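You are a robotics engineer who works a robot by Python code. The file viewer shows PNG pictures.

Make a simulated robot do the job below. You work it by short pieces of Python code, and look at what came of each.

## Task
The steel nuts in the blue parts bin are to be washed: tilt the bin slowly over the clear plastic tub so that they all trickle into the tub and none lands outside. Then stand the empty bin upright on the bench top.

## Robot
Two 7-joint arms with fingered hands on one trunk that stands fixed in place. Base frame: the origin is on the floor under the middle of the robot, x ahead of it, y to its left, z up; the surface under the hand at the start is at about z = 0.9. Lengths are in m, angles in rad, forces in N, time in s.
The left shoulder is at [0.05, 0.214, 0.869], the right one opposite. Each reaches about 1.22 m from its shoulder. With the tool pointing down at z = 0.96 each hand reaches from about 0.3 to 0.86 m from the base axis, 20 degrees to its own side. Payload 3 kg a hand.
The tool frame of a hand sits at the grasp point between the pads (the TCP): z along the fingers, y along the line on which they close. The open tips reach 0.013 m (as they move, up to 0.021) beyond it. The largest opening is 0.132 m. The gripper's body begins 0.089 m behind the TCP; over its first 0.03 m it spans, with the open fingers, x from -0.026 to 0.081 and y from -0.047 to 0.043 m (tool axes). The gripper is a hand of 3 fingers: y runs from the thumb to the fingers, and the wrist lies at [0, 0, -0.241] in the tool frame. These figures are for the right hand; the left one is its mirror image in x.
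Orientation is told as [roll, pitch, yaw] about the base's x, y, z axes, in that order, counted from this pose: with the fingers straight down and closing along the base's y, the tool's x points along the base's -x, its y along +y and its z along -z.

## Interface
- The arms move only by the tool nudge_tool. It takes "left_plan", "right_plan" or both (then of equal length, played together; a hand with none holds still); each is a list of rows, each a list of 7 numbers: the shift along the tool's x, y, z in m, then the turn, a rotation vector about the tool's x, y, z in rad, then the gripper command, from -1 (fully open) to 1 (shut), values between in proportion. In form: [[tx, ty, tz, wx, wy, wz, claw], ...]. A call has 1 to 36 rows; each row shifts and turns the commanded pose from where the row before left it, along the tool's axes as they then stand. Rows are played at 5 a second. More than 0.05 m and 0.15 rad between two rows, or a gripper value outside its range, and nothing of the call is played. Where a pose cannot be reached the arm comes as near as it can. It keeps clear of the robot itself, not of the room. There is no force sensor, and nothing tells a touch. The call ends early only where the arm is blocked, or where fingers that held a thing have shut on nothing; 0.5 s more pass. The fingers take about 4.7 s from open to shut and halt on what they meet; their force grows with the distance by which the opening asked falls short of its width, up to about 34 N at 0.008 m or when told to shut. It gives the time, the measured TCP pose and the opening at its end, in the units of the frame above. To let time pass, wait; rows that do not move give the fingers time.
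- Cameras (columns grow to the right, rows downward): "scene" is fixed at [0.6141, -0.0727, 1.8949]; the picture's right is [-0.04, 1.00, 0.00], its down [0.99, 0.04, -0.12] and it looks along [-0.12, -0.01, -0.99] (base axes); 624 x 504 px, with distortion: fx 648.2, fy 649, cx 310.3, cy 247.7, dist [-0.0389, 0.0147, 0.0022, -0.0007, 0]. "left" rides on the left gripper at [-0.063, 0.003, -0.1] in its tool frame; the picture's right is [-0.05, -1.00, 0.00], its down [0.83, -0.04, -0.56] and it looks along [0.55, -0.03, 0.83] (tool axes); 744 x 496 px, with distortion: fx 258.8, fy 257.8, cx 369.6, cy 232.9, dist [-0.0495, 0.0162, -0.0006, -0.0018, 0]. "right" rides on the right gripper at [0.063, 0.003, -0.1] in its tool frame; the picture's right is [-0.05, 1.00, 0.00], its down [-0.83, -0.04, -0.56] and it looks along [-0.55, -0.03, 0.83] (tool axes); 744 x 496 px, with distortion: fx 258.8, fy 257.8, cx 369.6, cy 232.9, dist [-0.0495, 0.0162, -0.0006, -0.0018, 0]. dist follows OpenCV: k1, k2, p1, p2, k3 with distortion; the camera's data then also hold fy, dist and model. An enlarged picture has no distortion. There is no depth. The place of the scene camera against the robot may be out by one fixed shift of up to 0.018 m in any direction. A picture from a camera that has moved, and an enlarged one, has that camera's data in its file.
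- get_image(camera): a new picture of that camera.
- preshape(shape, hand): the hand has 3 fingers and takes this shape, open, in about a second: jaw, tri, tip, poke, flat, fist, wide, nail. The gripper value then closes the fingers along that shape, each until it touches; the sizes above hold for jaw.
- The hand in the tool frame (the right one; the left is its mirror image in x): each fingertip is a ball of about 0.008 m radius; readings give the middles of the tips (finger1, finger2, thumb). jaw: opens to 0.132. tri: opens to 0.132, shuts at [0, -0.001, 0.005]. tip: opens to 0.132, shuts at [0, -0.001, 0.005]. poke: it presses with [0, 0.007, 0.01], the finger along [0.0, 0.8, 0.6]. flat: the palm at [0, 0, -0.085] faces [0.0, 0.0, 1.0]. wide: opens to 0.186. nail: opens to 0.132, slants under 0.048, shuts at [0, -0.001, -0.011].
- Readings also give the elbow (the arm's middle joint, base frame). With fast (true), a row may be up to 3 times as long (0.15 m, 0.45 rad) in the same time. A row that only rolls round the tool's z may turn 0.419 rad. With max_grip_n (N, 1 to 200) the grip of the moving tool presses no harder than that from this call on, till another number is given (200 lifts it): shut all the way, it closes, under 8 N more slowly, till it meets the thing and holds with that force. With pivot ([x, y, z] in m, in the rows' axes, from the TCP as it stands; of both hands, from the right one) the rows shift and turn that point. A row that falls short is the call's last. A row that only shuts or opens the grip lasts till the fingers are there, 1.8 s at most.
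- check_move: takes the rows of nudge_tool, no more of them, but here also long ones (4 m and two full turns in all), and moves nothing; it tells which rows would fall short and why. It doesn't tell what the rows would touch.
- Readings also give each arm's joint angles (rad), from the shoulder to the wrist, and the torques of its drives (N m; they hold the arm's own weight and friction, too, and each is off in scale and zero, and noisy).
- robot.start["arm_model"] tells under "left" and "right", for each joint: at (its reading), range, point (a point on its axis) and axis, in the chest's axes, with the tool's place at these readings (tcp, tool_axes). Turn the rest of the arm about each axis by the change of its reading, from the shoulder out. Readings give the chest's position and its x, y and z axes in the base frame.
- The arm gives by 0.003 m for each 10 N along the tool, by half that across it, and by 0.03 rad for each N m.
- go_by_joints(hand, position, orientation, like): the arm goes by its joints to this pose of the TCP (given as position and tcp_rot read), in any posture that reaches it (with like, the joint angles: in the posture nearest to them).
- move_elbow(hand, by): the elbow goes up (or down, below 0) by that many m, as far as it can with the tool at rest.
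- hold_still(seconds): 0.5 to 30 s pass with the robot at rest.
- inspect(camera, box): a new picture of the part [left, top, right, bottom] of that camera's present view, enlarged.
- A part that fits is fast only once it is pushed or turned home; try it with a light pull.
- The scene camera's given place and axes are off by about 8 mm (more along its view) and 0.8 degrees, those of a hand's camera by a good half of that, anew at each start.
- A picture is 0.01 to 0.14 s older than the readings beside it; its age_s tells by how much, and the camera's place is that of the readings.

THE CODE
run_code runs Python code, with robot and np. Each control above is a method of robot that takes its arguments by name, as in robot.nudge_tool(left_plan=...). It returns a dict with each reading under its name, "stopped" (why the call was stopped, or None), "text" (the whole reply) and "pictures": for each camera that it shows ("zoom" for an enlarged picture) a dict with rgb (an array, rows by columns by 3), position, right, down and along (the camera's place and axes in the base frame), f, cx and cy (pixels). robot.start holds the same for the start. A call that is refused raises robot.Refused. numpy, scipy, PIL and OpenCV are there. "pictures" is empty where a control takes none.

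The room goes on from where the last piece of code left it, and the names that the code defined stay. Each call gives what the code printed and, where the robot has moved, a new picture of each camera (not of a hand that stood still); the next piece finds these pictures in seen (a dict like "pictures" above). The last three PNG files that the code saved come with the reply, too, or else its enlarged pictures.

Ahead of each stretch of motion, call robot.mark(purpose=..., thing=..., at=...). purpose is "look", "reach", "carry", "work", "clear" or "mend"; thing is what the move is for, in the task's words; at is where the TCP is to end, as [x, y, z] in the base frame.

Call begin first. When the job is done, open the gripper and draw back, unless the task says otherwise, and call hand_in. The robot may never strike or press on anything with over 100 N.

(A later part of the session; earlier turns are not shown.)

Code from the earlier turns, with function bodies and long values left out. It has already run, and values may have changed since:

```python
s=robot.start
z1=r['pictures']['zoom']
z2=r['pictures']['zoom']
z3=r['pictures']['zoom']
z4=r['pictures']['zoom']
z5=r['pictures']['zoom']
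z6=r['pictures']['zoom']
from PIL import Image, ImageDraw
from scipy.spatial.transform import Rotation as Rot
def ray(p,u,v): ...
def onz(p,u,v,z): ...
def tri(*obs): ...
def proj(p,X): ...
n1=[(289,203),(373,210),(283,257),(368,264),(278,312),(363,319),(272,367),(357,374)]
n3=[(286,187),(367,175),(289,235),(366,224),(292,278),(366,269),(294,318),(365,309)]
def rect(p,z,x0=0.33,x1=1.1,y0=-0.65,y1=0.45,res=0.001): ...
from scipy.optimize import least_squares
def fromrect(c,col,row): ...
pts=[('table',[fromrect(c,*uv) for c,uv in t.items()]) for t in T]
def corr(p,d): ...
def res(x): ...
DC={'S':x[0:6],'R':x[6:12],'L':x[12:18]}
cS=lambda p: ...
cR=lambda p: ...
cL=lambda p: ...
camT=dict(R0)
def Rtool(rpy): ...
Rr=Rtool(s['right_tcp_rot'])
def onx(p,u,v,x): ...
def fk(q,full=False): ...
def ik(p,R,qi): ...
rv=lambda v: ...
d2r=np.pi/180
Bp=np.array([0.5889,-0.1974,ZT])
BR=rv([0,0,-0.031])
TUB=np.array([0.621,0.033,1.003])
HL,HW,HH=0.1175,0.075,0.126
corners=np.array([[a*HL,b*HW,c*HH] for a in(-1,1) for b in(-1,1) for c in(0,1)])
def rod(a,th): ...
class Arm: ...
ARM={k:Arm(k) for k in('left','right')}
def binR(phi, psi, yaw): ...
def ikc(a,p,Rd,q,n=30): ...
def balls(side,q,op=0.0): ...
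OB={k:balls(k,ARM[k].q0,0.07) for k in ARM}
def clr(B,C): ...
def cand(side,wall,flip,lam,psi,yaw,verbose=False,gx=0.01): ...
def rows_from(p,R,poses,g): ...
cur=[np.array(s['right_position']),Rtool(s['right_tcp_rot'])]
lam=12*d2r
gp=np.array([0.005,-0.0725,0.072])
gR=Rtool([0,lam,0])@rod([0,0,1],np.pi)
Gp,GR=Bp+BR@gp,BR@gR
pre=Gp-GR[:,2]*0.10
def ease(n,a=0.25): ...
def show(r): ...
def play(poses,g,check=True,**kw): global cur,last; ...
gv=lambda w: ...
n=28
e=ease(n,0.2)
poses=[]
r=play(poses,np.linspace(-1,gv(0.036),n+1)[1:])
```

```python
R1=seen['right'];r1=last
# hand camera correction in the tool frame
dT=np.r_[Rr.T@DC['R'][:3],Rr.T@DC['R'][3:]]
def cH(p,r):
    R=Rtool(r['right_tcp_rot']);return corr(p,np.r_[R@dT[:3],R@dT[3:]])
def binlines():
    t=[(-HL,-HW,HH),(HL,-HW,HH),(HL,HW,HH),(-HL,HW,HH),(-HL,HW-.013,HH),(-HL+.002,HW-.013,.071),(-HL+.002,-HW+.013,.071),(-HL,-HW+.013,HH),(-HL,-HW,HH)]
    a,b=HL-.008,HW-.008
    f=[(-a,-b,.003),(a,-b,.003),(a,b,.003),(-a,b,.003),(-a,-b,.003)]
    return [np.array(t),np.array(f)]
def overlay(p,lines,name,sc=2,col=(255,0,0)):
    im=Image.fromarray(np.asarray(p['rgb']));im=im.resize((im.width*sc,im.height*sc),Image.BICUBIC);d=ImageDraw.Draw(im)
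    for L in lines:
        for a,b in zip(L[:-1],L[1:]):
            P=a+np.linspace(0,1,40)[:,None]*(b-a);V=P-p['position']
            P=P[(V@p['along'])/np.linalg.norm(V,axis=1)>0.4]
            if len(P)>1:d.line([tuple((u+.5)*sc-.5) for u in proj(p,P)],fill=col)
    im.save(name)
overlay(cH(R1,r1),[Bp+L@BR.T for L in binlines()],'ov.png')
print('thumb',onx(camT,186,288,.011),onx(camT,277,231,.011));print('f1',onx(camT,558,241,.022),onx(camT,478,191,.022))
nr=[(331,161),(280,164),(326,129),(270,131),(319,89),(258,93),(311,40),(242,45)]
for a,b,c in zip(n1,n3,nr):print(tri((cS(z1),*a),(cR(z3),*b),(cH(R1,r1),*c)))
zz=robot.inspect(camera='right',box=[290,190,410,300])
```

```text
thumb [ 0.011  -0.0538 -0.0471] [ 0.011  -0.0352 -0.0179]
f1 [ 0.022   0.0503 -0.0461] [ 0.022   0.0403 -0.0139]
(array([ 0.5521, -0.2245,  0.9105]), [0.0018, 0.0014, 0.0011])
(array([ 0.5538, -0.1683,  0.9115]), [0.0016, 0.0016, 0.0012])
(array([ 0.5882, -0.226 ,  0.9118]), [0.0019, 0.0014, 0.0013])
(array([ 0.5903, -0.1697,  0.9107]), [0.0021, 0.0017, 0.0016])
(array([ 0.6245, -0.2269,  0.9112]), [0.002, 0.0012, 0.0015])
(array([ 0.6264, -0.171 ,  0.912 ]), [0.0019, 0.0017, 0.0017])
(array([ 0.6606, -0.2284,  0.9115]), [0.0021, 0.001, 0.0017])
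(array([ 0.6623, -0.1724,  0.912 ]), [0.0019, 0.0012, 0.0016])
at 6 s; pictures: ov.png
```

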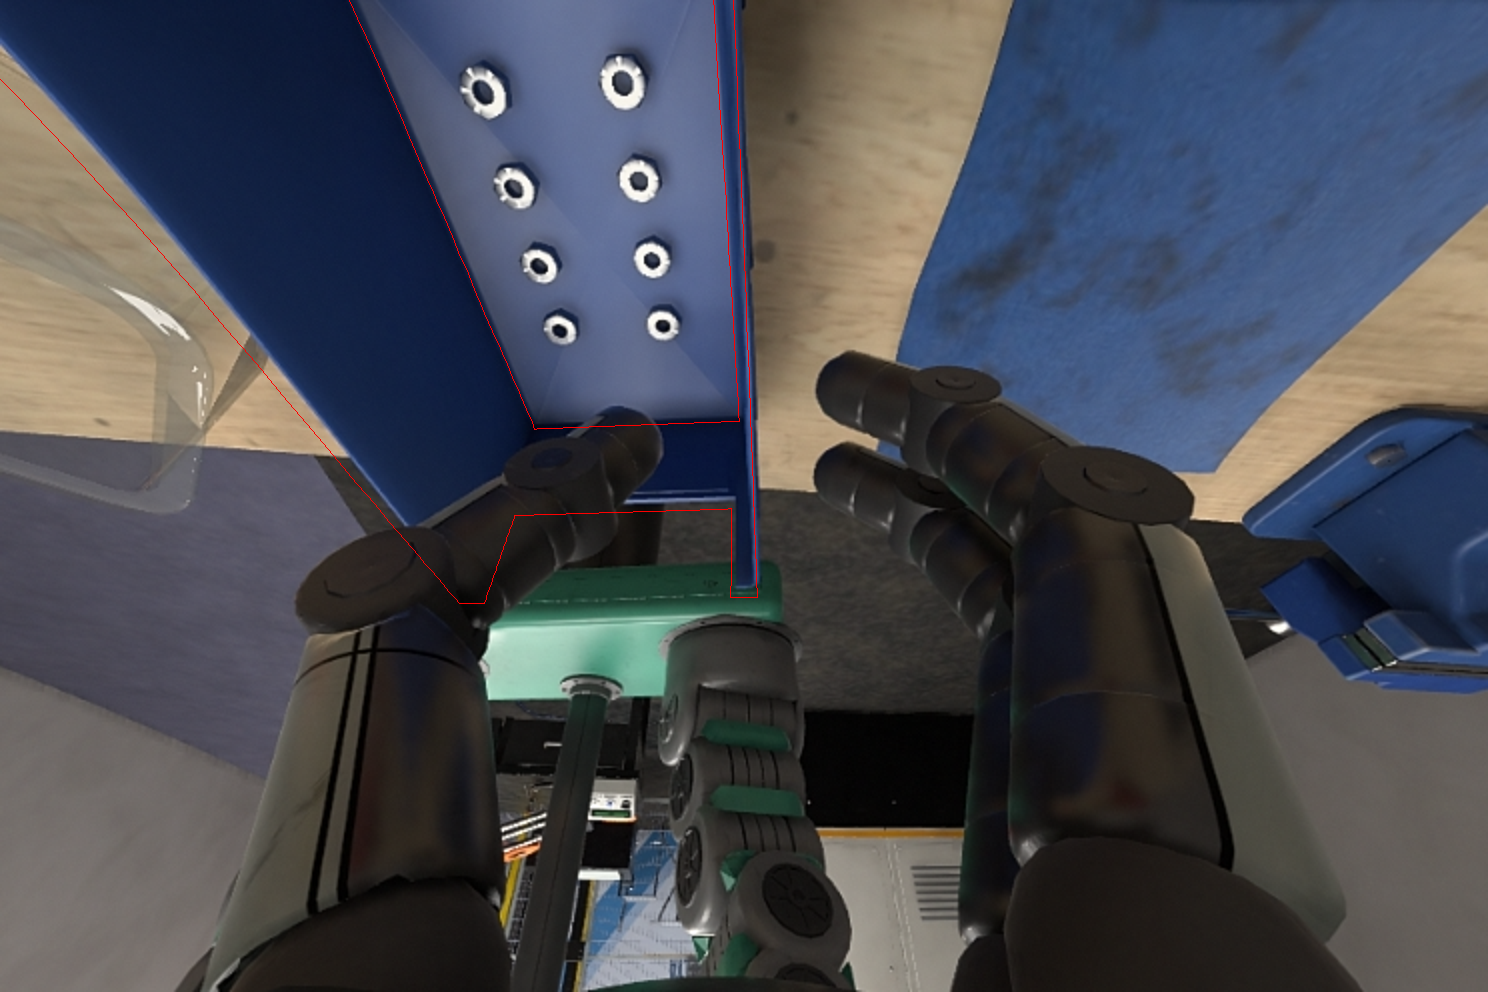

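```python
pts2=[(k,list(ob)) for k,ob in pts]
for i,c in enumerate(nr): pts2[11+i][1].append(('R1',R1,*c))
pts2+= [('rim',[('S',z1,153,449),('R',z3,255,466)]),('rim',[('S',z1,408,470),('R',z3,477,442)]),
 ('rim',[('S',z1,196,53),('R',z3,215,122),('L',z4,672,218),('R1',R1,378,292)]),('rim',[('S',z1,443,71),('R',z3,524,74),('L',z4,252,243)]),
 ('lip',[('S',z1,233,70),('R',z3,232,97),('L',z4,492,216),('R1',R1,367,248)])]
Rr1=Rtool(r1['right_tcp_rot'])
def res2(x):
    M=Rr1@Rr.T
    D={'S':x[0:6],'R':x[6:12],'L':x[12:18],'R1':np.r_[M@x[6:9],M@x[9:12]]};zz=dict(table=x[18],nut=x[19],bolt=x[20],rim=x[21],lip=x[22]);X=x[23:].reshape(-1,3)
    r=list(D['S'][:3]/0.013)+list(D['S'][3:]/0.01)
    for c in 'RL': r+=list(D[c][:3]/0.003)+list(D[c][3:]/0.005)
    for (k,ob),P in zip(pts2,X):
        r.append((P[2]-zz[k])/0.0005)
        for c,p,u,v in ob: r+=list((proj(corr(p,D[c]),P)[0]-[u,v])/p['f']/(0.0008 if c=='S' else 0.002))
    return np.array(r)
X0=np.array([tri(*[o[1:] for o in ob])[0] for _,ob in pts2])
sol=least_squares(res2,np.r_[np.zeros(18),0.9,0.912,0.02,1.03,0.97,X0.ravel()]);x=sol.x
DC={'S':x[0:6],'R':x[6:12],'L':x[12:18]};dT=np.r_[Rr.T@DC['R'][:3],Rr.T@DC['R'][3:]]
print(DC,x[18:23],sol.cost);XX=x[23:].reshape(-1,3);print(XX[-5:],XX[-5:-1].mean(0))
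print('tub near corner',tri((cS(z2),318,52),(cL(z6),335,199)))
def rrect(c,a,b,r,ang,z):
    P=[]
    for sx,sy,t0 in((1,1,0),(-1,1,90),(-1,-1,180),(1,-1,270)):
        for t in np.linspace(t0,t0+90,7)*d2r:P.append([sx*(a-r)+r*np.cos(t),sy*(b-r)+r*np.sin(t),0])
    P.append(P[0]);return np.array(P)@rod([0,0,1],ang).T+[c[0],c[1],z]
obs=[(cS(z2),uv) for uv in((318,52),(506,275),(305,457),(107,232),(190,126),(430,157),(420,388),(185,351))]+[(cR(z5),uv) for uv in((628,270),(455,90),(560,174),(530,378))]+[(cL(z6),uv) for uv in((335,199),(180,78),(530,70))]+[(cH(R1,r1),uv) for uv in((85,256),(30,247))]
def rt(v):
    o=[]
    for p,uv in obs:
        q=np.abs((rod([0,0,1],-v[5])@(onz(p,*uv,v[6])-[v[0],v[1],0]))[:2])-[v[2]-v[4],v[3]-v[4]]
        o.append(np.linalg.norm(np.maximum(q,0))+min(q.max(),0)-v[4])
    return np.array(o)
st=least_squares(rt,[.621,.033,.09,.08,.035,.78,1.0],x_scale=0.01);tv=st.x;print(tv,st.fun)
```

```text
{'S': array([-0.002 ,  0.0057,  0.0076,  0.0149, -0.0047,  0.006 ]), 'R': array([-0.0002, -0.0008,  0.0007, -0.0034, -0.0013,  0.0025]), 'L': array([ 0.0024,  0.0035, -0.0013, -0.0044,  0.0057, -0.0019])} [0.9002 0.9117 0.0203 1.0268 0.9702] 19.580191327325593
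[[ 0.7063 -0.2755  1.0268]
 [ 0.7112 -0.1262  1.027 ]
 [ 0.472  -0.2676  1.0265]
 [ 0.4769 -0.1203  1.0272]
 [ 0.4747 -0.2565  0.9702]] [ 0.5916 -0.1974  1.0268]
tub near corner (array([0.5188, 0.0351, 1.0046]), [0.001, 0.001])
[0.6237 0.0339 0.0891 0.082  0.0385 0.7813 1.0008] [ 0.0001 -0.      0.0005 -0.0004 -0.0003 -0.0004  0.0024 -0.0001 -0.0007  0.0001 -0.0004 -0.0025  0.0007 -0.0006  0.0003 -0.0003  0.0017]
at 6 s; pictures: none, as the robot has not moved
```

```python
ZT=0.900;Bp=np.array([0.5916,-0.1974,ZT]);TUB=np.array([0.624,0.034,1.001])
gp=np.array([0.004,-0.0718,0.066]);Gp=Bp+BR@gp
n=10;e=ease(n,0.3)
poses=[(cur[0]+(Gp-cur[0])*u,GR) for u in e]+[(Gp,GR)]*2
g=[gv(0.036)]*7+[gv(0.031),gv(0.026),gv(0.021),1,1]
robot.mark(purpose='reach',thing='blue parts bin',at=[float(v) for v in Gp])
r=play(poses,g);r2=r
```

```text
rows 12 max step 0.0158 0.0
every row is in reach
stopped None
clock 10.2
right_position [0.5932, -0.2689, 0.9662]
right_tcp_rot [-0.002, -0.21, 3.115]
right_gripper_width 0.0012
right_fingertips [[0.0123, 0.0075, 0.0035], [-0.0122, 0.0072, 0.004], [-0.0001, -0.0063, 0.0027]]
right_joint angles [0.489, 0.187, -0.305, 0.276, 0.475, 0.536, 1.374]
right_joint torques [0.9, -16.25, 6.01, -3.63, -0.02, 0.08, -0.15]
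err [-0.0002  0.0004  0.0002] [0.002  0.0005 0.004 ]
at 10 s; pictures: scene, right
```

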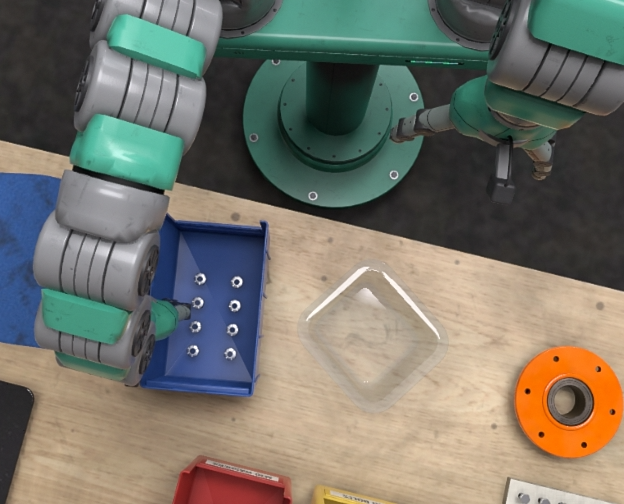

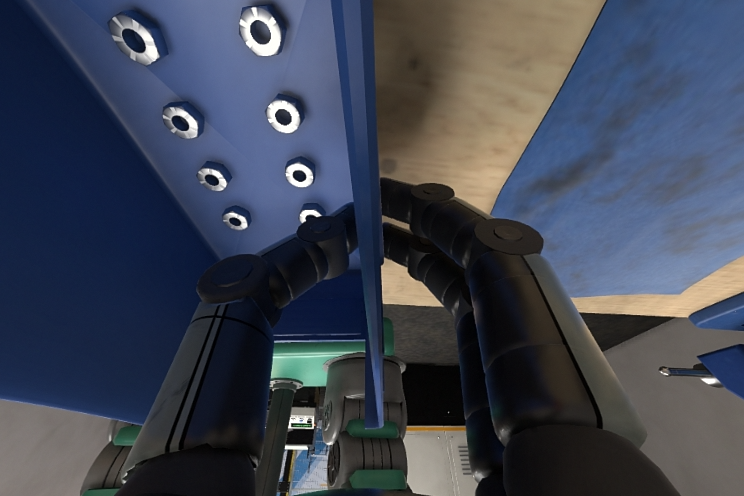

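```python
R2=seen['right']
e=ease(9,0.35);tgt=Gp+[0,0,0.07]
robot.mark(purpose='carry',thing='blue parts bin',at=[float(v) for v in tgt])
r=play([(Gp+(tgt-Gp)*u,GR) for u in e],1);r3=r
```

```text
rows 9 max step 0.012 0.0
every row is in reach
stopped None
clock 12.2
right_position [0.5934, -0.2695, 1.0363]
right_tcp_rot [0.002, -0.209, 3.115]
right_gripper_width 0.0011
right_fingertips [[0.0123, 0.0075, 0.0035], [-0.0119, 0.0063, 0.0043], [0.0, -0.008, 0.0041]]
right_joint angles [0.511, 0.18, -0.281, 0.227, 0.44, 0.606, 1.417]
right_joint torques [1.03, -17.33, 7.1, -4.99, 0.1, 0.23, -0.24]
err [ 0.     -0.0002  0.0003] [-0.002  -0.0004  0.0048]
at 12 s; pictures: scene, right
```

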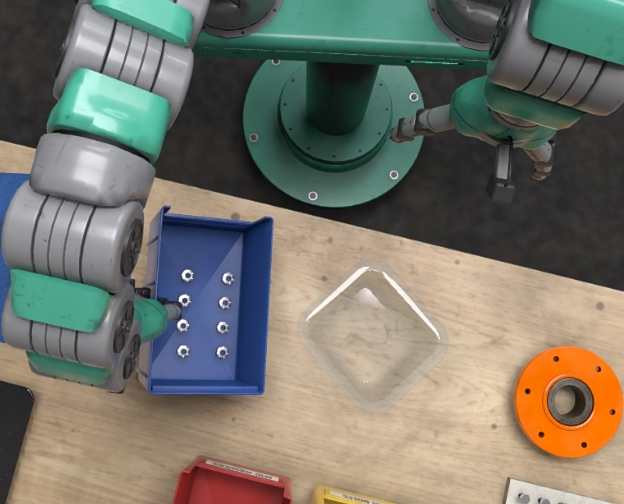

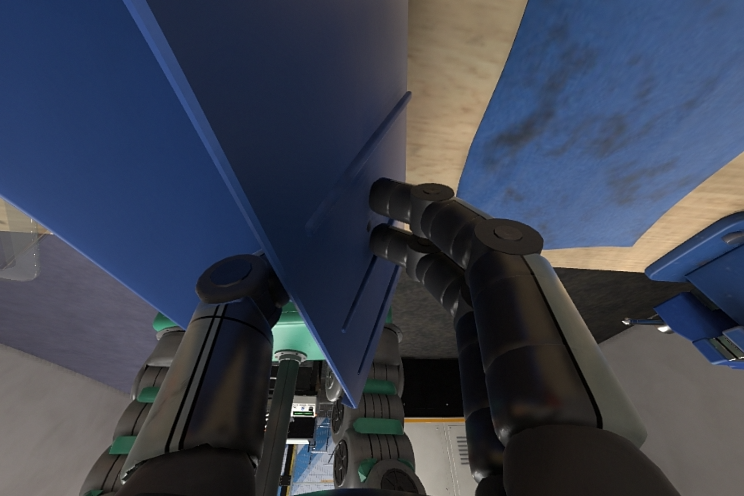

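```python
R3=seen['right'];S3=seen['scene']
z10=robot.inspect(camera='scene',box=[120,190,300,410])['pictures']['zoom']
```

```text
at 12 s; pictures: 028_zoom.png
```

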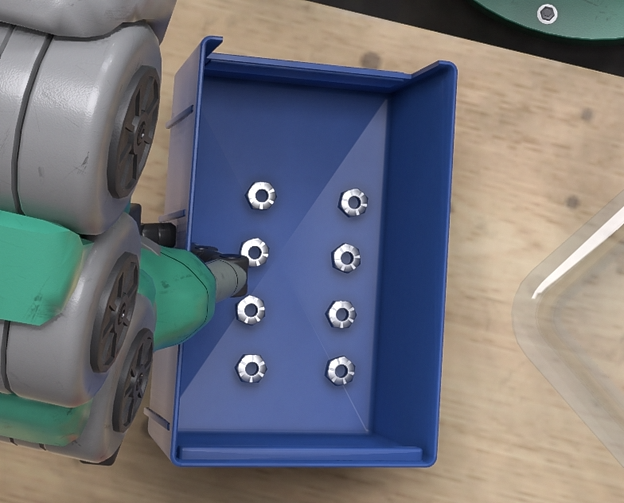

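```python
toB=lambda P:(np.array(P)-Bp)@BR
KP=dict(zip(('bm','bp','fm','fp','lm'),toB(XX[-5:])));KP['lp']=KP['lm']*[1,-1,1]
KP['flbp']=np.array([0.1095,0.068,0.003]);KP['flfp']=np.array([-0.1095,0.068,0.003]);KP['flfm']=np.array([-0.1095,-0.068,0.003]);KP['flbm']=np.array([0.1095,-0.068,0.003])
print(KP)
tipT=np.array([0,0,0.004]);tipB=gp+gR@tipT
def fitbin(r,ob,v0=np.zeros(6),w=0.002):
    p=np.array(r['right_position']);R=Rtool(r['right_tcp_rot'])
    def pose(v):
        Rb=R@rv(v[3:])@gR.T;return p+R@(tipT+v[:3])-Rb@tipB,Rb
    def f(v):
        pb,Rb=pose(v);return np.r_[np.concatenate([(proj(c,pb+Rb@(KP[k] if isinstance(k,str) else np.array(k)))[0]-uv)/2 for c,k,uv in ob]),v[:3]/w]
    so=least_squares(f,v0);pb,Rb=pose(so.x)
    print('in-hand shift',so.x[:3],'rot deg',so.x[3:]/d2r,'res',so.fun.round(1));print('bin',pb,Rot.from_matrix(Rb).as_euler('xyz',degrees=True),'low z',(pb+corners@Rb.T)[:,2].min())
    return so.x,pb,Rb
c=cS(z10);h=cH(R3,r3)
v3,pb,Rb=fitbin(r3,[(c,'bm',(174,464)),(c,'bp',(435,464)),(c,'fm',(203,39)),(c,'fp',(456,64)),(c,'lm',(208,57)),(c,'lp',(412,76)),(c,'flbp',(368,432)),(c,'flfp',(387,99)),(h,'fm',(357,406))])
overlay(h,[pb+L@Rb.T for L in binlines()],'ov.png')
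```

```text
{'bm': array([ 0.1171, -0.0745,  0.1268]), 'bp': array([0.1173, 0.0748, 0.127 ]), 'fm': array([-0.1174, -0.0739,  0.1265]), 'fp': array([-0.117 ,  0.0736,  0.1272]), 'lm': array([-0.1151, -0.0627,  0.0702]), 'lp': array([-0.1151,  0.0627,  0.0702]), 'flbp': array([0.1095, 0.068 , 0.003 ]), 'flfp': array([-0.1095,  0.068 ,  0.003 ]), 'flfm': array([-0.1095, -0.068 ,  0.003 ]), 'flbm': array([ 0.1095, -0.068 ,  0.003 ])}
in-hand shift [0.0023 0.0009 0.004 ] rot deg [-21.1335   0.5546   2.6875] res [-0.5  0.5  1.1  0.9  0.9 -1.6 -0.1 -0.3 -0.2 -0.3 -1.2  0.6  0.2 -0.   0.1  0.1  0.2  0.8  1.1  0.4  2. ]
bin [ 0.5909 -0.2262  0.944 ] [-21.3487  -0.2402   0.3272] low z 0.9162122514406474
at 12 s; pictures: ov.png
```

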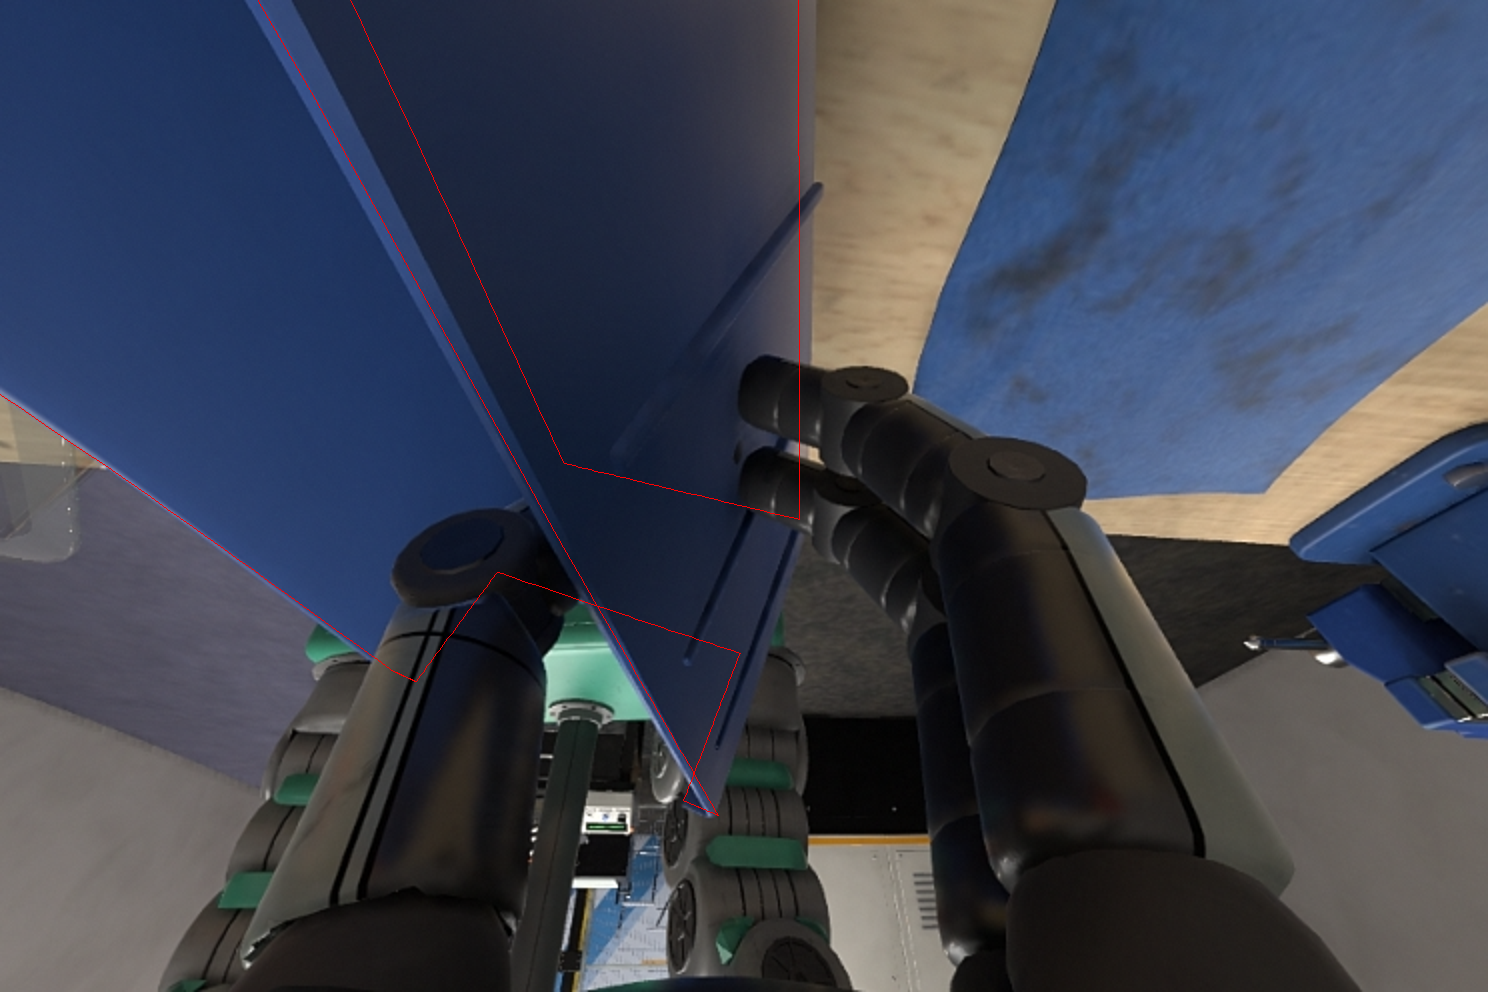

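```python
def handR(al,ps=32,yaw=95): return binR(al*d2r,-ps*d2r,yaw*d2r)@gR
def binfrom(Rh,th):
    Rb=Rh@rod([1,0,0],th*d2r)@gR.T;return Rh@(tipT+[0,0,0.002])-Rb@tipB,Rb
def phipsi(Rb):
    g=-Rb[2];return np.degrees(np.arccos(-g[2])),np.degrees(np.arctan2(g[1],-g[0]))
def tau(Rh,th,mn=0.09):
    pb,Rb=binfrom(Rh,th);t=0
    for m,c in((0.25,[0.007,0,0.048]),(mn,[-0.1,0.05,0.012])):t+=np.cross(pb+Rb@c,[0,0,-9.81*m])@Rh[:,0]
    return t
for k,fr in((0,0.0),(0.3,0.03),(0,0.1)):
    th=-21;print('k',k,'fr',fr)
    for al in range(40,165,10):
        Rh=handR(al)
        while th<21 and tau(Rh,th)-k*th*d2r>fr: th+=0.25
        pb,Rb=binfrom(Rh,th)
        print(al,th,np.round(phipsi(Rb)),'az',round(np.degrees(np.arctan2(Rb[1,2],Rb[0,2]))),'corner',(pb+Rb@KP['fp']).round(3),'low',(pb+corners@Rb.T)[:,2].min().round(3),'wrist',(-0.241*Rh[:,2]).round(3))
```

```text
k 0 fr 0.0
40 -21 [54. 51.] az -138 corner [-0.119 -0.109 -0.119] low -0.195 wrist [-0.078 -0.094  0.208]
50 -21 [63. 47.] az -136 corner [-0.108 -0.088 -0.143] low -0.202 wrist [-0.093 -0.125  0.184]
60 -21 [73. 44.] az -135 corner [-0.096 -0.064 -0.163] low -0.202 wrist [-0.107 -0.151  0.155]
70 -21 [82. 41.] az -134 corner [-0.083 -0.038 -0.178] low -0.197 wrist [-0.118 -0.172  0.121]
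80 -11.75 [86. 36.] az -127 corner [-0.081 -0.028 -0.18 ] low -0.189 wrist [-0.126 -0.188  0.083]
90 3.75 [88. 31.] az -114 corner [-0.082 -0.035 -0.177] low -0.182 wrist [-0.131 -0.198  0.042]
100 21.0 [89. 29.] az -99 corner [-0.075 -0.05  -0.175] low -0.177 wrist [-0.132 -0.201  0.001]
110 21.0 [99. 32.] az -99 corner [-0.061 -0.022 -0.186] low -0.187 wrist [-0.131 -0.198 -0.041]
120 21.0 [108.  35.] az -98 corner [-0.046  0.008 -0.191] low -0.192 wrist [-0.126 -0.189 -0.081]
130 21.0 [118.  39.] az -97 corner [-0.031  0.038 -0.191] low -0.191 wrist [-0.118 -0.173 -0.119]
140 21.0 [127.  43.] az -95 corner [-0.016  0.067 -0.185] low -0.185 wrist [-0.107 -0.152 -0.153]
150 21.0 [136.  49.] az -91 corner [-0.002  0.095 -0.173] low -0.173 wrist [-0.094 -0.126 -0.183]
160 21.0 [145.  57.] az -85 corner [ 0.011  0.12  -0.155] low -0.155 wrist [-0.078 -0.095 -0.207]
k 0.3 fr 0.03
40 -21 [54. 51.] az -138 corner [-0.119 -0.109 -0.119] low -0.195 wrist [-0.078 -0.094  0.208]
50 -21 [63. 47.] az -136 corner [-0.108 -0.088 -0.143] low -0.202 wrist [-0.093 -0.125  0.184]
60 -17.75 [71. 42.] az -132 corner [-0.1   -0.07  -0.158] low -0.202 wrist [-0.107 -0.151  0.155]
70 -13.25 [77. 38.] az -128 corner [-0.093 -0.052 -0.169] low -0.197 wrist [-0.118 -0.172  0.121]
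80 -8.0 [84. 35.] az -124 corner [-0.086 -0.036 -0.176] low -0.19 wrist [-0.126 -0.188  0.083]
90 -2.25 [91. 32.] az -119 corner [-0.077 -0.021 -0.182] low -0.183 wrist [-0.131 -0.198  0.042]
100 3.75 [98. 32.] az -114 corner [-0.068 -0.007 -0.186] low -0.187 wrist [-0.132 -0.201  0.001]
110 10.0 [105.  33.] az -108 corner [-0.057  0.007 -0.189] low -0.19 wrist [-0.131 -0.198 -0.041]
120 16.25 [111.  35.] az -102 corner [-0.045  0.02  -0.191] low -0.192 wrist [-0.126 -0.189 -0.081]
130 21.0 [118.  39.] az -97 corner [-0.031  0.038 -0.191] low -0.191 wrist [-0.118 -0.173 -0.119]
140 21.0 [127.  43.] az -95 corner [-0.016  0.067 -0.185] low -0.185 wrist [-0.107 -0.152 -0.153]
150 21.0 [136.  49.] az -91 corner [-0.002  0.095 -0.173] low -0.173 wrist [-0.094 -0.126 -0.183]
160 21.0 [145.  57.] az -85 corner [ 0.011  0.12  -0.155] low -0.155 wrist [-0.078 -0.095 -0.207]
k 0 fr 0.1
40 -21 [54. 51.] az -138 corner [-0.119 -0.109 -0.119] low -0.195 wrist [-0.078 -0.094  0.208]
50 -21 [63. 47.] az -136 corner [-0.108 -0.088 -0.143] low -0.202 wrist [-0.093 -0.125  0.184]
60 -21 [73. 44.] az -135 corner [-0.096 -0.064 -0.163] low -0.202 wrist [-0.107 -0.151  0.155]
70 -21 [82. 41.] az -134 corner [-0.083 -0.038 -0.178] low -0.197 wrist [-0.118 -0.172  0.121]
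80 -21 [92. 38.] az -134 corner [-0.068 -0.009 -0.188] low -0.189 wrist [-0.126 -0.188  0.083]
90 -21 [101.  35.] az -134 corner [-0.053  0.021 -0.192] low -0.193 wrist [-0.131 -0.198  0.042]
100 -17.0 [109.  32.] az -132 corner [-0.044  0.042 -0.19 ] low -0.191 wrist [-0.132 -0.201  0.001]
110 2.25 [109.  32.] az -115 corner [-0.052  0.026 -0.19 ] low -0.19 wrist [-0.131 -0.198 -0.041]
120 21.0 [108.  35.] az -98 corner [-0.046  0.008 -0.191] low -0.192 wrist [-0.126 -0.189 -0.081]
130 21.0 [118.  39.] az -97 corner [-0.031  0.038 -0.191] low -0.191 wrist [-0.118 -0.173 -0.119]
140 21.0 [127.  43.] az -95 corner [-0.016  0.067 -0.185] low -0.185 wrist [-0.107 -0.152 -0.153]
150 21.0 [136.  49.] az -91 corner [-0.002  0.095 -0.173] low -0.173 wrist [-0.094 -0.126 -0.183]
160 21.0 [145.  57.] az -85 corner [ 0.011  0.12  -0.155] low -0.155 wrist [-0.078 -0.095 -0.207]
at 12 s; pictures: none, as the robot has not moved
```

```python
from scipy.interpolate import PchipInterpolator
edges=np.array([a+t*(b-a) for i,a in enumerate(corners) for b in corners[i+1:] if (np.abs(a-b)>1e-9).sum()==1 for t in np.linspace(0,1,12)])
def tubdist(P):
    q=np.abs(((P-TUB)@rod([0,0,1],tv[5]))[:,:2])-[tv[2]-tv[4],tv[3]-tv[4]]
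    dh=np.maximum(np.linalg.norm(np.maximum(q,0),axis=1)-tv[4],0);dz=P[:,2]-TUB[2]
    return np.where(dh>0,np.hypot(dh,np.maximum(dz,0)),dz).min()
def report(poses,th,q=None,step=3):
    a=ARM['right'];q=np.array(last['right_joint angles']) if q is None else q
    for i,(p,R) in enumerate(poses):
        q,e=a.ik(p,R,q)
        if i%step==0 or i==len(poses)-1:
            pb,Rb=binfrom(R,np.broadcast_to(th,len(poses))[i]);E=p+pb+edges@Rb.T
            print(i,p.round(3),np.round(phipsi(Rb)),'ctr',(p+pb+Rb@[0,0,.06])[:2].round(2),'corner',(p+pb+Rb@KP['fp']-TUB).round(3),'tub',tubdist(E).round(3),'L',clr(np.c_[E,np.zeros(len(E))],OB['left']).round(2),clr(balls('right',q),OB['left']).round(2),q.round(2),round(e,3))
    return q
# t, x,y,z, al, yaw
K=np.array([[-1,*cur[0],0,-1.776],[0,*cur[0],0,-1.776],[8,0.588,-0.262,1.125,6,3],[14,0.590,-0.215,1.165,11,16],[22,0.607,-0.115,1.180,15,42],[28,0.625,-0.055,1.188,20,58],
 [38,0.660,-0.005,1.212,37,78],[48,0.682,0.035,1.220,55,91],[58,0.693,0.055,1.214,70,95],[59,0.693,0.055,1.214,70,95]])
sp=PchipInterpolator(K[:,0],K[:,1:]);P=sp(np.arange(1,59))
pathA=[(v[:3],handR(v[3],32,v[4])) for v in P]
report(pathA,-21)
ext=[]
for al,th in((85,-5),(100,10),(120,21),(130,21),(140,21),(150,21),(158,21)):
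    R=handR(al);pb,Rb=binfrom(R,th);p=TUB-(pb+Rb@KP['fp'])+[-.005,-.015,0];p[2]=1.016-(pb+corners@Rb.T)[:,2].min();ext.append((p,R))
print(robot.check_move(right_plan=rows_from(*cur,pathA[1::2]+ext,1))['text'])
```

```text
0 [ 0.593 -0.269  1.039] [21. 92.] ctr [ 0.59 -0.2 ] corner [-0.159 -0.15   0.043] tub 0.055 L 0.24 0.2 [ 0.49  0.22 -0.25  0.15  0.4   0.67  1.53] 0.0
3 [ 0.591 -0.267  1.072] [22. 87.] ctr [ 0.58 -0.2 ] corner [-0.165 -0.151  0.07 ] tub 0.079 L 0.22 0.2 [ 0.48  0.2  -0.25  0.15  0.39  0.68  1.51] 0.0
6 [ 0.588 -0.264  1.115] [24. 82.] ctr [ 0.58 -0.2 ] corner [-0.174 -0.153  0.102] tub 0.078 L 0.19 0.2 [ 0.35  0.18 -0.18  0.16  0.26  0.68  1.47] 0.0
9 [ 0.588 -0.253  1.141] [26. 77.] ctr [ 0.58 -0.19] corner [-0.183 -0.152  0.12 ] tub 0.07 L 0.18 0.19 [ 0.27  0.17 -0.15  0.16  0.19  0.68  1.42] 0.0
12 [ 0.589 -0.225  1.161] [28. 74.] ctr [ 0.57 -0.16] corner [-0.196 -0.145  0.131] tub 0.054 L 0.16 0.17 [ 0.23  0.15 -0.16  0.16  0.2   0.68  1.34] 0.0
15 [ 0.592 -0.193  1.17 ] [29. 71.] ctr [ 0.57 -0.14] corner [-0.208 -0.138  0.135] tub 0.049 L 0.14 0.14 [ 0.19  0.14 -0.17  0.16  0.22  0.67  1.26] 0.0
18 [ 0.599 -0.153  1.176] [30. 70.] ctr [ 0.56 -0.1 ] corner [-0.213 -0.131  0.136] tub 0.051 L 0.12 0.12 [ 0.14  0.14 -0.18  0.16  0.24  0.67  1.15] 0.0
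21 [ 0.607 -0.115  1.18 ] [31. 68.] ctr [ 0.57 -0.07] corner [-0.211 -0.126  0.135] tub 0.051 L 0.1 0.1 [ 0.09  0.15 -0.19  0.14  0.26  0.66  1.06] 0.0
24 [ 0.615 -0.082  1.184] [33. 66.] ctr [ 0.57 -0.04] corner [-0.202 -0.121  0.132] tub 0.049 L 0.09 0.08 [ 0.06  0.15 -0.19  0.13  0.28  0.66  0.97] 0.0
27 [ 0.625 -0.055  1.188] [36. 63.] ctr [ 0.58 -0.02] corner [-0.188 -0.118  0.127] tub 0.044 L 0.08 0.07 [ 0.04  0.15 -0.19  0.13  0.3   0.64  0.89] 0.0
30 [ 0.636 -0.037  1.195] [39. 60.] ctr [ 0.59 -0.01] corner [-0.168 -0.119  0.121] tub 0.038 L 0.08 0.07 [ 0.04  0.15 -0.19  0.13  0.34  0.62  0.79] 0.0
33 [ 0.647 -0.022  1.203] [44. 56.] ctr [0.6 0. ] corner [-0.145 -0.119  0.113] tub 0.029 L 0.07 0.07 [ 0.04  0.14 -0.18  0.14  0.4   0.58  0.68] 0.0
36 [ 0.657 -0.009  1.211] [49. 53.] ctr [0.61 0.02] corner [-0.121 -0.115  0.104] tub 0.02 L 0.06 0.08 [ 0.05  0.14 -0.17  0.15  0.46  0.54  0.57] 0.0
39 [0.665 0.004 1.214] [54. 51.] ctr [0.62 0.03] corner [-0.099 -0.106  0.093] tub 0.018 L 0.06 0.09 [ 0.05  0.14 -0.15  0.17  0.53  0.51  0.45] 0.0
42 [0.673 0.017 1.218] [60. 48.] ctr [0.63 0.04] corner [-0.078 -0.094  0.082] tub 0.016 L 0.05 0.1 [ 0.05  0.14 -0.13  0.18  0.6   0.47  0.32] 0.0
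45 [0.679 0.029 1.22 ] [65. 46.] ctr [0.64 0.06] corner [-0.06  -0.079  0.072] tub 0.016 L 0.05 0.1 [ 0.05  0.15 -0.11  0.2   0.68  0.44  0.19] 0.0
48 [0.683 0.038 1.22 ] [70. 45.] ctr [0.64 0.07] corner [-0.045 -0.063  0.062] tub 0.016 L 0.05 0.1 [ 0.04  0.15 -0.08  0.22  0.75  0.41  0.06] 0.0
51 [0.688 0.046 1.218] [75. 43.] ctr [0.65 0.08] corner [-0.03  -0.043  0.049] tub 0.015 L 0.06 0.11 [ 0.02  0.16 -0.04  0.25  0.83  0.38 -0.1 ] 0.0
54 [0.692 0.052 1.215] [80. 41.] ctr [0.65 0.09] corner [-0.018 -0.025  0.039] tub 0.017 L 0.06 0.11 [-0.01  0.17  0.01  0.27  0.91  0.35 -0.26] 0.0
57 [0.693 0.055 1.214] [82. 41.] ctr [0.66 0.09] corner [-0.014 -0.017  0.035] tub 0.018 L 0.06 0.11 [-0.03  0.17  0.03  0.28  0.94  0.34 -0.34] 0.0
every row is in reach
right fingertips at the last pose, as now bent (base frame): [[0.605, -0.105, 1.187], [0.623, -0.095, 1.174], [0.607, -0.088, 1.178]]
at 12 s; pictures: scene
```

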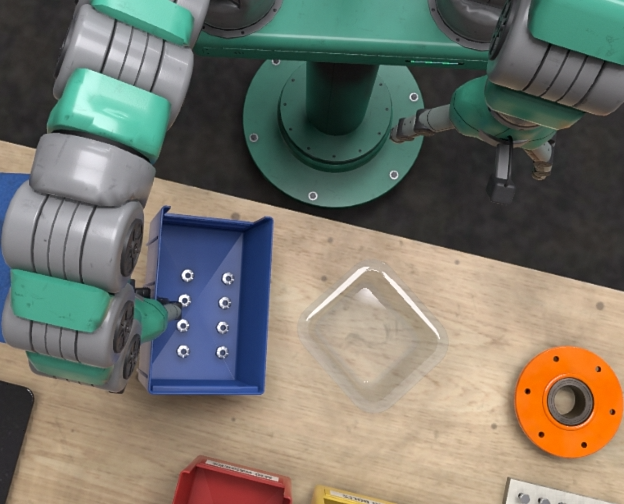

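```python
ts=28*ease(30,0.15);P=sp(ts);poses=[(v[:3],handR(v[3],32,v[4])) for v in P]
robot.mark(purpose='carry',thing='blue parts bin',at=[float(v) for v in poses[-1][0]])
r4=play(poses,1)
z11=robot.inspect(camera='scene',box=[215,200,475,430])['pictures']['zoom']
```

```text
rows 30 max step 0.0165 0.067
every row is in reach
stopped None
clock 18.6
right_position [0.6259, -0.0546, 1.189]
right_tcp_rot [0.185, 0.092, -2.143]
right_gripper_width 0.001
right_fingertips [[0.0123, 0.0075, 0.0035], [-0.0122, 0.0072, 0.0041], [0.0, -0.008, 0.0041]]
right_joint angles [0.265, 0.119, -0.297, 0.169, 0.532, 0.59, 0.785]
right_joint torques [1.29, -16.06, 9.23, -4.95, -0.07, -0.87, -0.17]
err [0.0009 0.0004 0.001 ] [ 0.0019 -0.0036 -0.0027]
at 19 s; pictures: scene, right, 033_zoom.png
```

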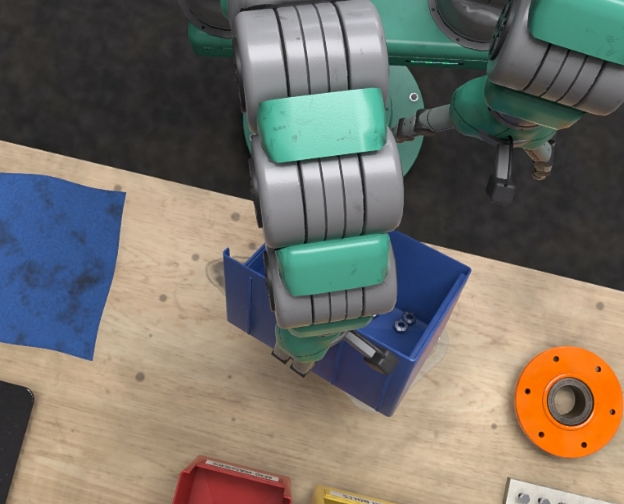

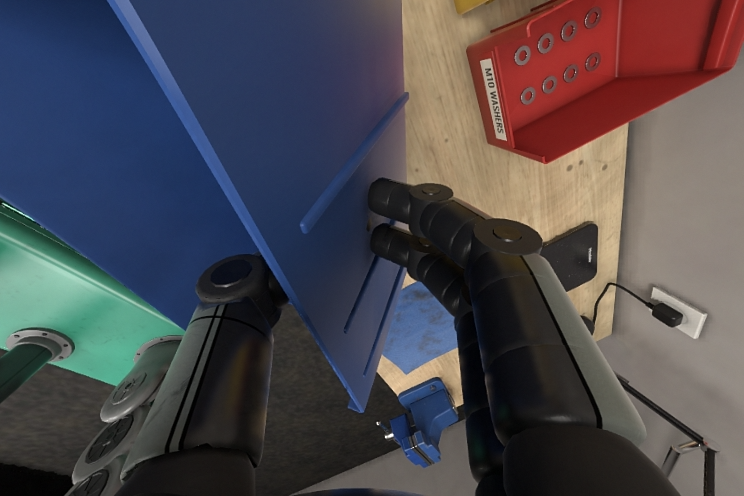

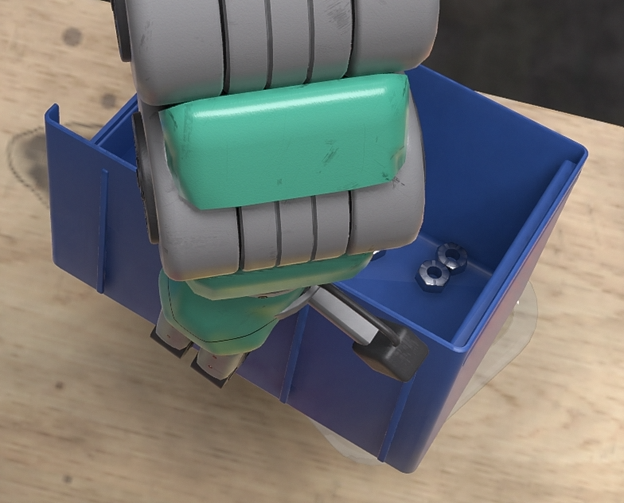

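```python
c=cS(z11);h=cH(seen['right'],r4)
v4,pb,Rb=fitbin(r4,[(c,'bm',(463,351)),(c,'bp',(587,149)),(c,'fm',(46,117)),(h,'fm',(362,412))],v3)
```

```text
in-hand shift [0.0019 0.0025 0.0047] rot deg [-22.5756   0.261    0.8065] res [ 0.1 -0.9  1.4  0.5 -1.1 -0.5  0.4  0.6  1.   1.3  2.4]
bin [ 0.619  -0.0241  1.0919] [-34.3901 -15.7995  63.344 ] low z 1.0191651837612965
at 19 s; pictures: none, as the robot has not moved
```

```python
e=ease(32,0.12);P=sp(28+30*e);poses=[(v[:3]+[0,0,0.004*min(1,u*3)],handR(v[3],32,v[4])) for v,u in zip(P,e)]
robot.mark(purpose='work',thing='blue parts bin',at=[float(v) for v in poses[-1][0]])
r5=play(poses,1)
z12=robot.inspect(camera='scene',box=[270,210,560,490])['pictures']['zoom']
```

```text
rows 32 max step 0.0077 0.051
every row is in reach
stopped None
clock 25.1
right_position [0.6931, 0.0557, 1.2185]
right_tcp_rot [0.785, 0.79, -1.216]
right_gripper_width 0.0015
right_fingertips [[0.0125, 0.0064, 0.0038], [-0.0125, 0.0101, 0.0053], [0.0, -0.0062, 0.0022]]
right_joint angles [-0.178, 0.091, 0.086, 0.382, 0.89, 0.265, -0.412]
right_joint torques [0.52, -19.3, 0.23, -8.22, 1.64, -0.49, 0.0]
err [0.0001 0.0007 0.0005] [ 0.0031 -0.0003 -0.    ]
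at 25 s; pictures: scene, right, 037_zoom.png
```

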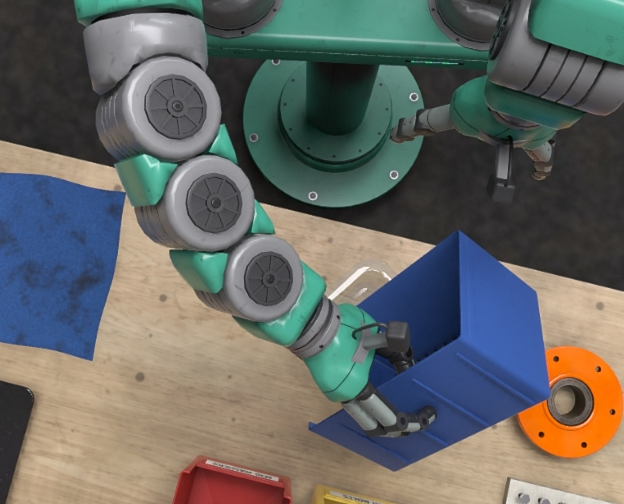

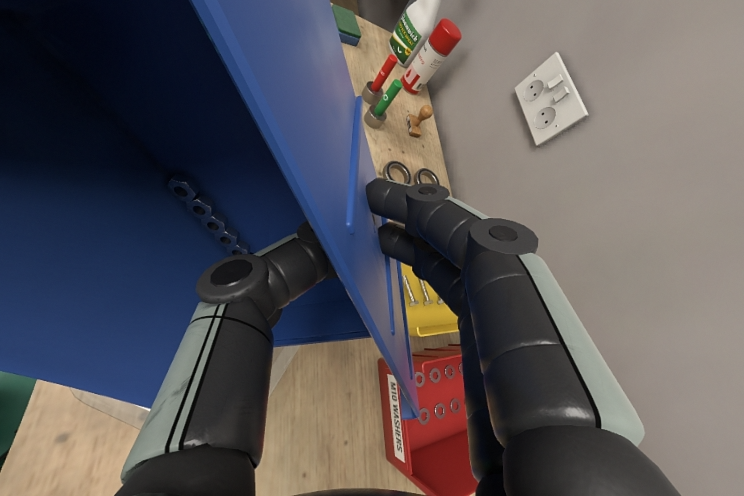

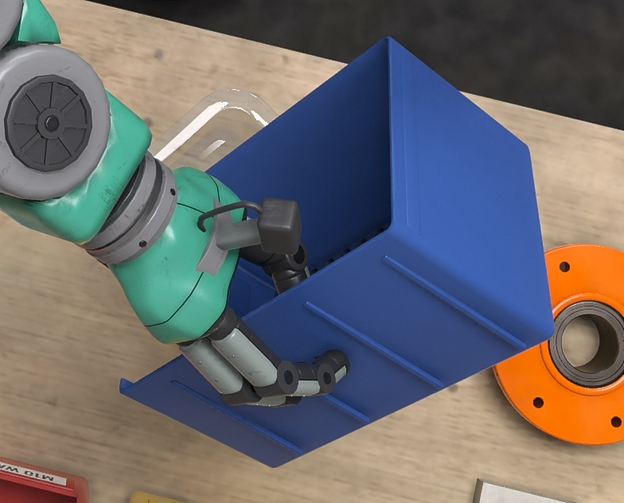

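```python
for k,(a,b) in dict(obm=(1,-1),obp=(1,1),ofm=(-1,-1),ofp=(-1,1)).items():KP[k]=np.array([a*0.1125,b*0.070,0.001])
c=cS(z12);h=cH(seen['right'],r5)
v5,pb,Rb=fitbin(r5,[(c,'bm',(391,226)),(c,'bp',(389,37)),(c,'fm',(120,391)),(c,'ofm',(273,467)),(c,'obm',(554,335)),(c,'obp',(528,146)),(h,'fm',(419,416))],v4,0.003)
print('corner',pb+Rb@KP['fp']-TUB,'lip',pb+Rb@KP['lp']-TUB,phipsi(Rb))
def bright(p,gam=0.55):
    q=dict(p);q['rgb']=(255*(np.asarray(p['rgb'])/255.)**gam).astype(np.uint8);return q
tubl=[rrect(tv[:2],tv[2],tv[3],tv[4],tv[5],tv[6])]
overlay(bright(h),[pb+L@Rb.T for L in binlines()]+tubl,'ov.png')
```

```text
in-hand shift [0.0051 0.0017 0.0065] rot deg [ -2.6678  -1.8524 -10.5603] res [ 0.1 -0.1 -0.1 -2.4 -1.5 -0.2  0.1 -0.4 -0.8  0.3 -0.1  1.4  0.5 -1.3  1.7  0.6  2.2]
bin [0.6733 0.1247 1.1473] [-60.7288 -42.7322 130.6433] low z 1.019549523416742
corner [-0.0071 -0.0691  0.0655] lip [ 0.0256 -0.0227  0.0533] (np.float64(68.95225663081429), np.float64(43.35758611130673))
at 25 s; pictures: ov.png
```

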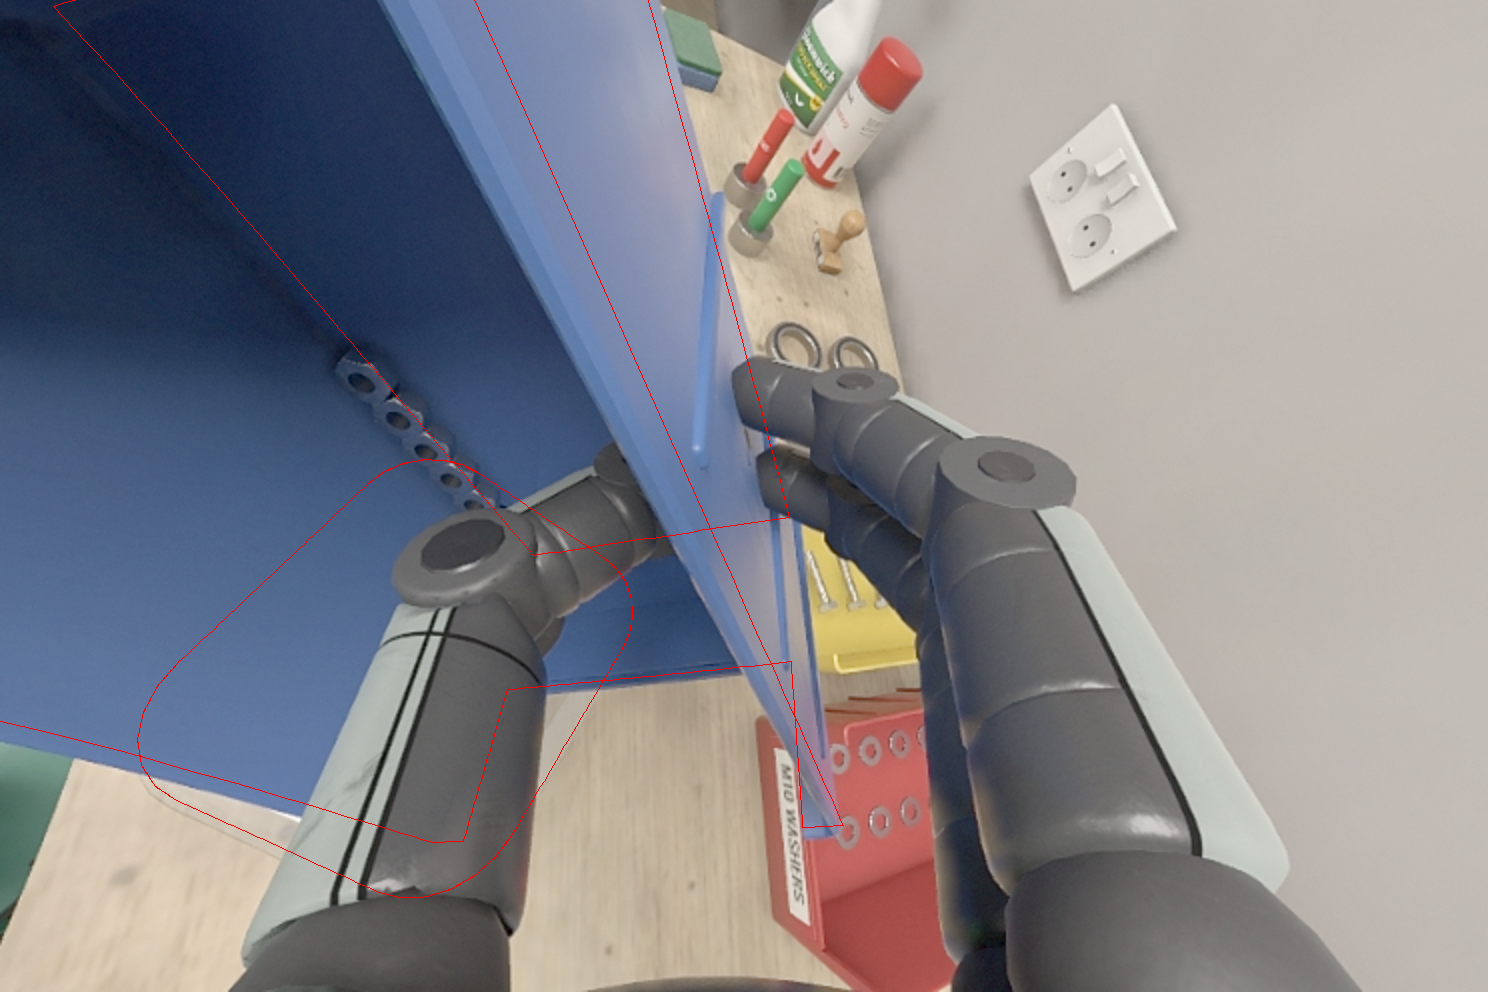

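```python
LN=dict(rimm=([-HL,-0.0735,0.1262],[HL,-0.0735,0.1262]),rimp=([-HL,0.0745,0.1265],[HL,0.0745,0.1265]),lip=([-0.1151,-0.06,0.0702],[-0.1151,0.06,0.0702]))
def fitbin(r,ob,v0=np.zeros(6),w=0.003,lines=(),t0=np.array([0.002,0,0.004])):
    p=np.array(r['right_position']);R=Rtool(r['right_tcp_rot'])
    def pose(v):
        Rb=R@rv(v[3:6])@gR.T;return p+R@(tipT+v[:3])-Rb@tipB,Rb
    def f(v):
        pb,Rb=pose(v);o=[]
        for c,k,uv in ob:
            sh=np.r_[v[6:8],0] if c['position'][2]>1.8 else 0
            o+=list((proj(c,pb+Rb@KP[k]+sh)[0]-uv)/2.5)
        for c,k,uv in lines:
            oo,d=ray(c,*uv);a,b=[pb+Rb@np.array(x)-oo for x in LN[k]];n=np.cross(a,b);o.append(d@n/np.linalg.norm(n)*c['f']/(5 if k=='rimm' else 2.5))
        return np.r_[o,(v[:3]-t0)/[w,0.001,w],v[6:8]/0.003]
    so=least_squares(f,np.r_[v0,0,0]);pb,Rb=pose(so.x)
    print('in-hand shift',so.x[:3],'rot deg',so.x[3:6]/d2r,'scene sh',so.x[6:],'res',so.fun.round(1))
    print('corner',pb+Rb@KP['fp']-TUB,'lip',pb+Rb@KP['lp']-TUB,'phi,psi',np.round(phipsi(Rb),1),'az',np.degrees(np.arctan2(Rb[1,2],Rb[0,2])).round(),'low z',(pb+corners@Rb.T)[:,2].min().round(4))
    return so.x[:6],pb,Rb
v5,pb,Rb=fitbin(r5,[(c,'bm',(391,226)),(c,'bp',(389,37)),(c,'fm',(120,391)),(c,'ofm',(273,467)),(c,'obm',(554,335)),(c,'obp',(528,146)),(h,'fm',(417,416))],v5,
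  lines=[(h,'rimm',(203,0)),(h,'rimm',(340,265)),(h,'rimp',(0,372)),(h,'rimp',(150,409)),(h,'lip',(275,346)),(h,'lip',(368,337))])
def binv(Rh,v):
    Rb=Rh@rv(v[3:6])@gR.T;return Rh@(tipT+v[:3])-Rb@tipB,Rb
for al,ps in((80,30),(90,28),(100,27),(110,26),(120,24),(135,20),(150,15)):
  for th in (-6,5,14,22):
    v=v5.copy();v[3]=th*d2r;pb_,Rb_=binv(handR(al,ps,95-(32-ps)),v)
    print(al,th,np.round(phipsi(Rb_)),'az',np.degrees(np.arctan2(Rb_[1,2],Rb_[0,2])).round(),'corner',(pb_+Rb_@KP['fp']).round(3),'low',(pb_+corners@Rb_.T)[:,2].min().round(3))
```

```text
in-hand shift [0.0026 0.0003 0.0056] rot deg [ -2.278   -1.87   -10.6035] scene sh [0.0014 0.003 ] res [ 0.5  0.6 -0.2 -1.6 -0.6  0.1  0.6 -0.6 -0.5  0.2 -0.3  0.9  0.5  0.2  0.2  0.3 -0.1 -0.2 -0.4 -0.6  0.2  0.3  0.5  0.5  1. ]
corner [-0.0083 -0.0719  0.064 ] lip [ 0.0242 -0.0253  0.0516] phi,psi [68.7 43.2] az -118.0 low z 1.0176
80 -6 [81. 42.] az -121.0 corner [-0.067 -0.058 -0.175] low -0.197
80 5 [74. 38.] az -112.0 corner [-0.074 -0.08  -0.161] low -0.197
80 14 [70. 34.] az -104.0 corner [-0.077 -0.098 -0.149] low -0.194
80 22 [66. 30.] az -97.0 corner [-0.076 -0.113 -0.137] low -0.189
90 -6 [90. 40.] az -121.0 corner [-0.059 -0.027 -0.185] low -0.186
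90 5 [85. 37.] az -112.0 corner [-0.067 -0.051 -0.176] low -0.189
90 14 [80. 34.] az -104.0 corner [-0.069 -0.07  -0.167] low -0.19
90 22 [76. 32.] az -97.0 corner [-0.069 -0.088 -0.158] low -0.189
100 -6 [100.  38.] az -121.0 corner [-0.047  0.003 -0.19 ] low -0.192
100 5 [95. 37.] az -112.0 corner [-0.055 -0.021 -0.186] low -0.187
100 14 [90. 36.] az -104.0 corner [-0.058 -0.042 -0.18 ] low -0.181
100 22 [86. 34.] az -98.0 corner [-0.059 -0.061 -0.174] low -0.183
110 -6 [110.  36.] az -121.0 corner [-0.034  0.034 -0.19 ] low -0.191
110 5 [105.  37.] az -112.0 corner [-0.043  0.009 -0.19 ] low -0.191
110 14 [100.  37.] az -104.0 corner [-0.046 -0.012 -0.188] low -0.189
110 22 [96. 36.] az -97.0 corner [-0.047 -0.031 -0.185] low -0.186
120 -6 [120.  33.] az -122.0 corner [-0.026  0.066 -0.183] low -0.183
120 5 [115.  36.] az -111.0 corner [-0.034  0.041 -0.188] low -0.188
120 14 [110.  38.] az -103.0 corner [-0.037  0.019 -0.189] low -0.19
120 22 [106.  38.] az -96.0 corner [-0.037 -0.    -0.19 ] low -0.191
135 -6 [135.  28.] az -123.0 corner [-0.017  0.11  -0.162] low -0.162
135 5 [130.  34.] az -110.0 corner [-0.024  0.086 -0.173] low -0.173
135 14 [126.  39.] az -100.0 corner [-0.026  0.066 -0.181] low -0.181
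135 22 [121.  41.] az -92.0 corner [-0.025  0.047 -0.186] low -0.186
150 -6 [149.  20.] az -125.0 corner [-0.016  0.146 -0.13 ] low -0.129
150 5 [145.  33.] az -106.0 corner [-0.02   0.126 -0.147] low -0.147
150 14 [141.  42.] az -94.0 corner [-0.02   0.108 -0.16 ] low -0.16
150 22 [136.  47.] az -85.0 corner [-0.017  0.092 -0.169] low -0.169
at 25 s; pictures: none, as the robot has not moved
```

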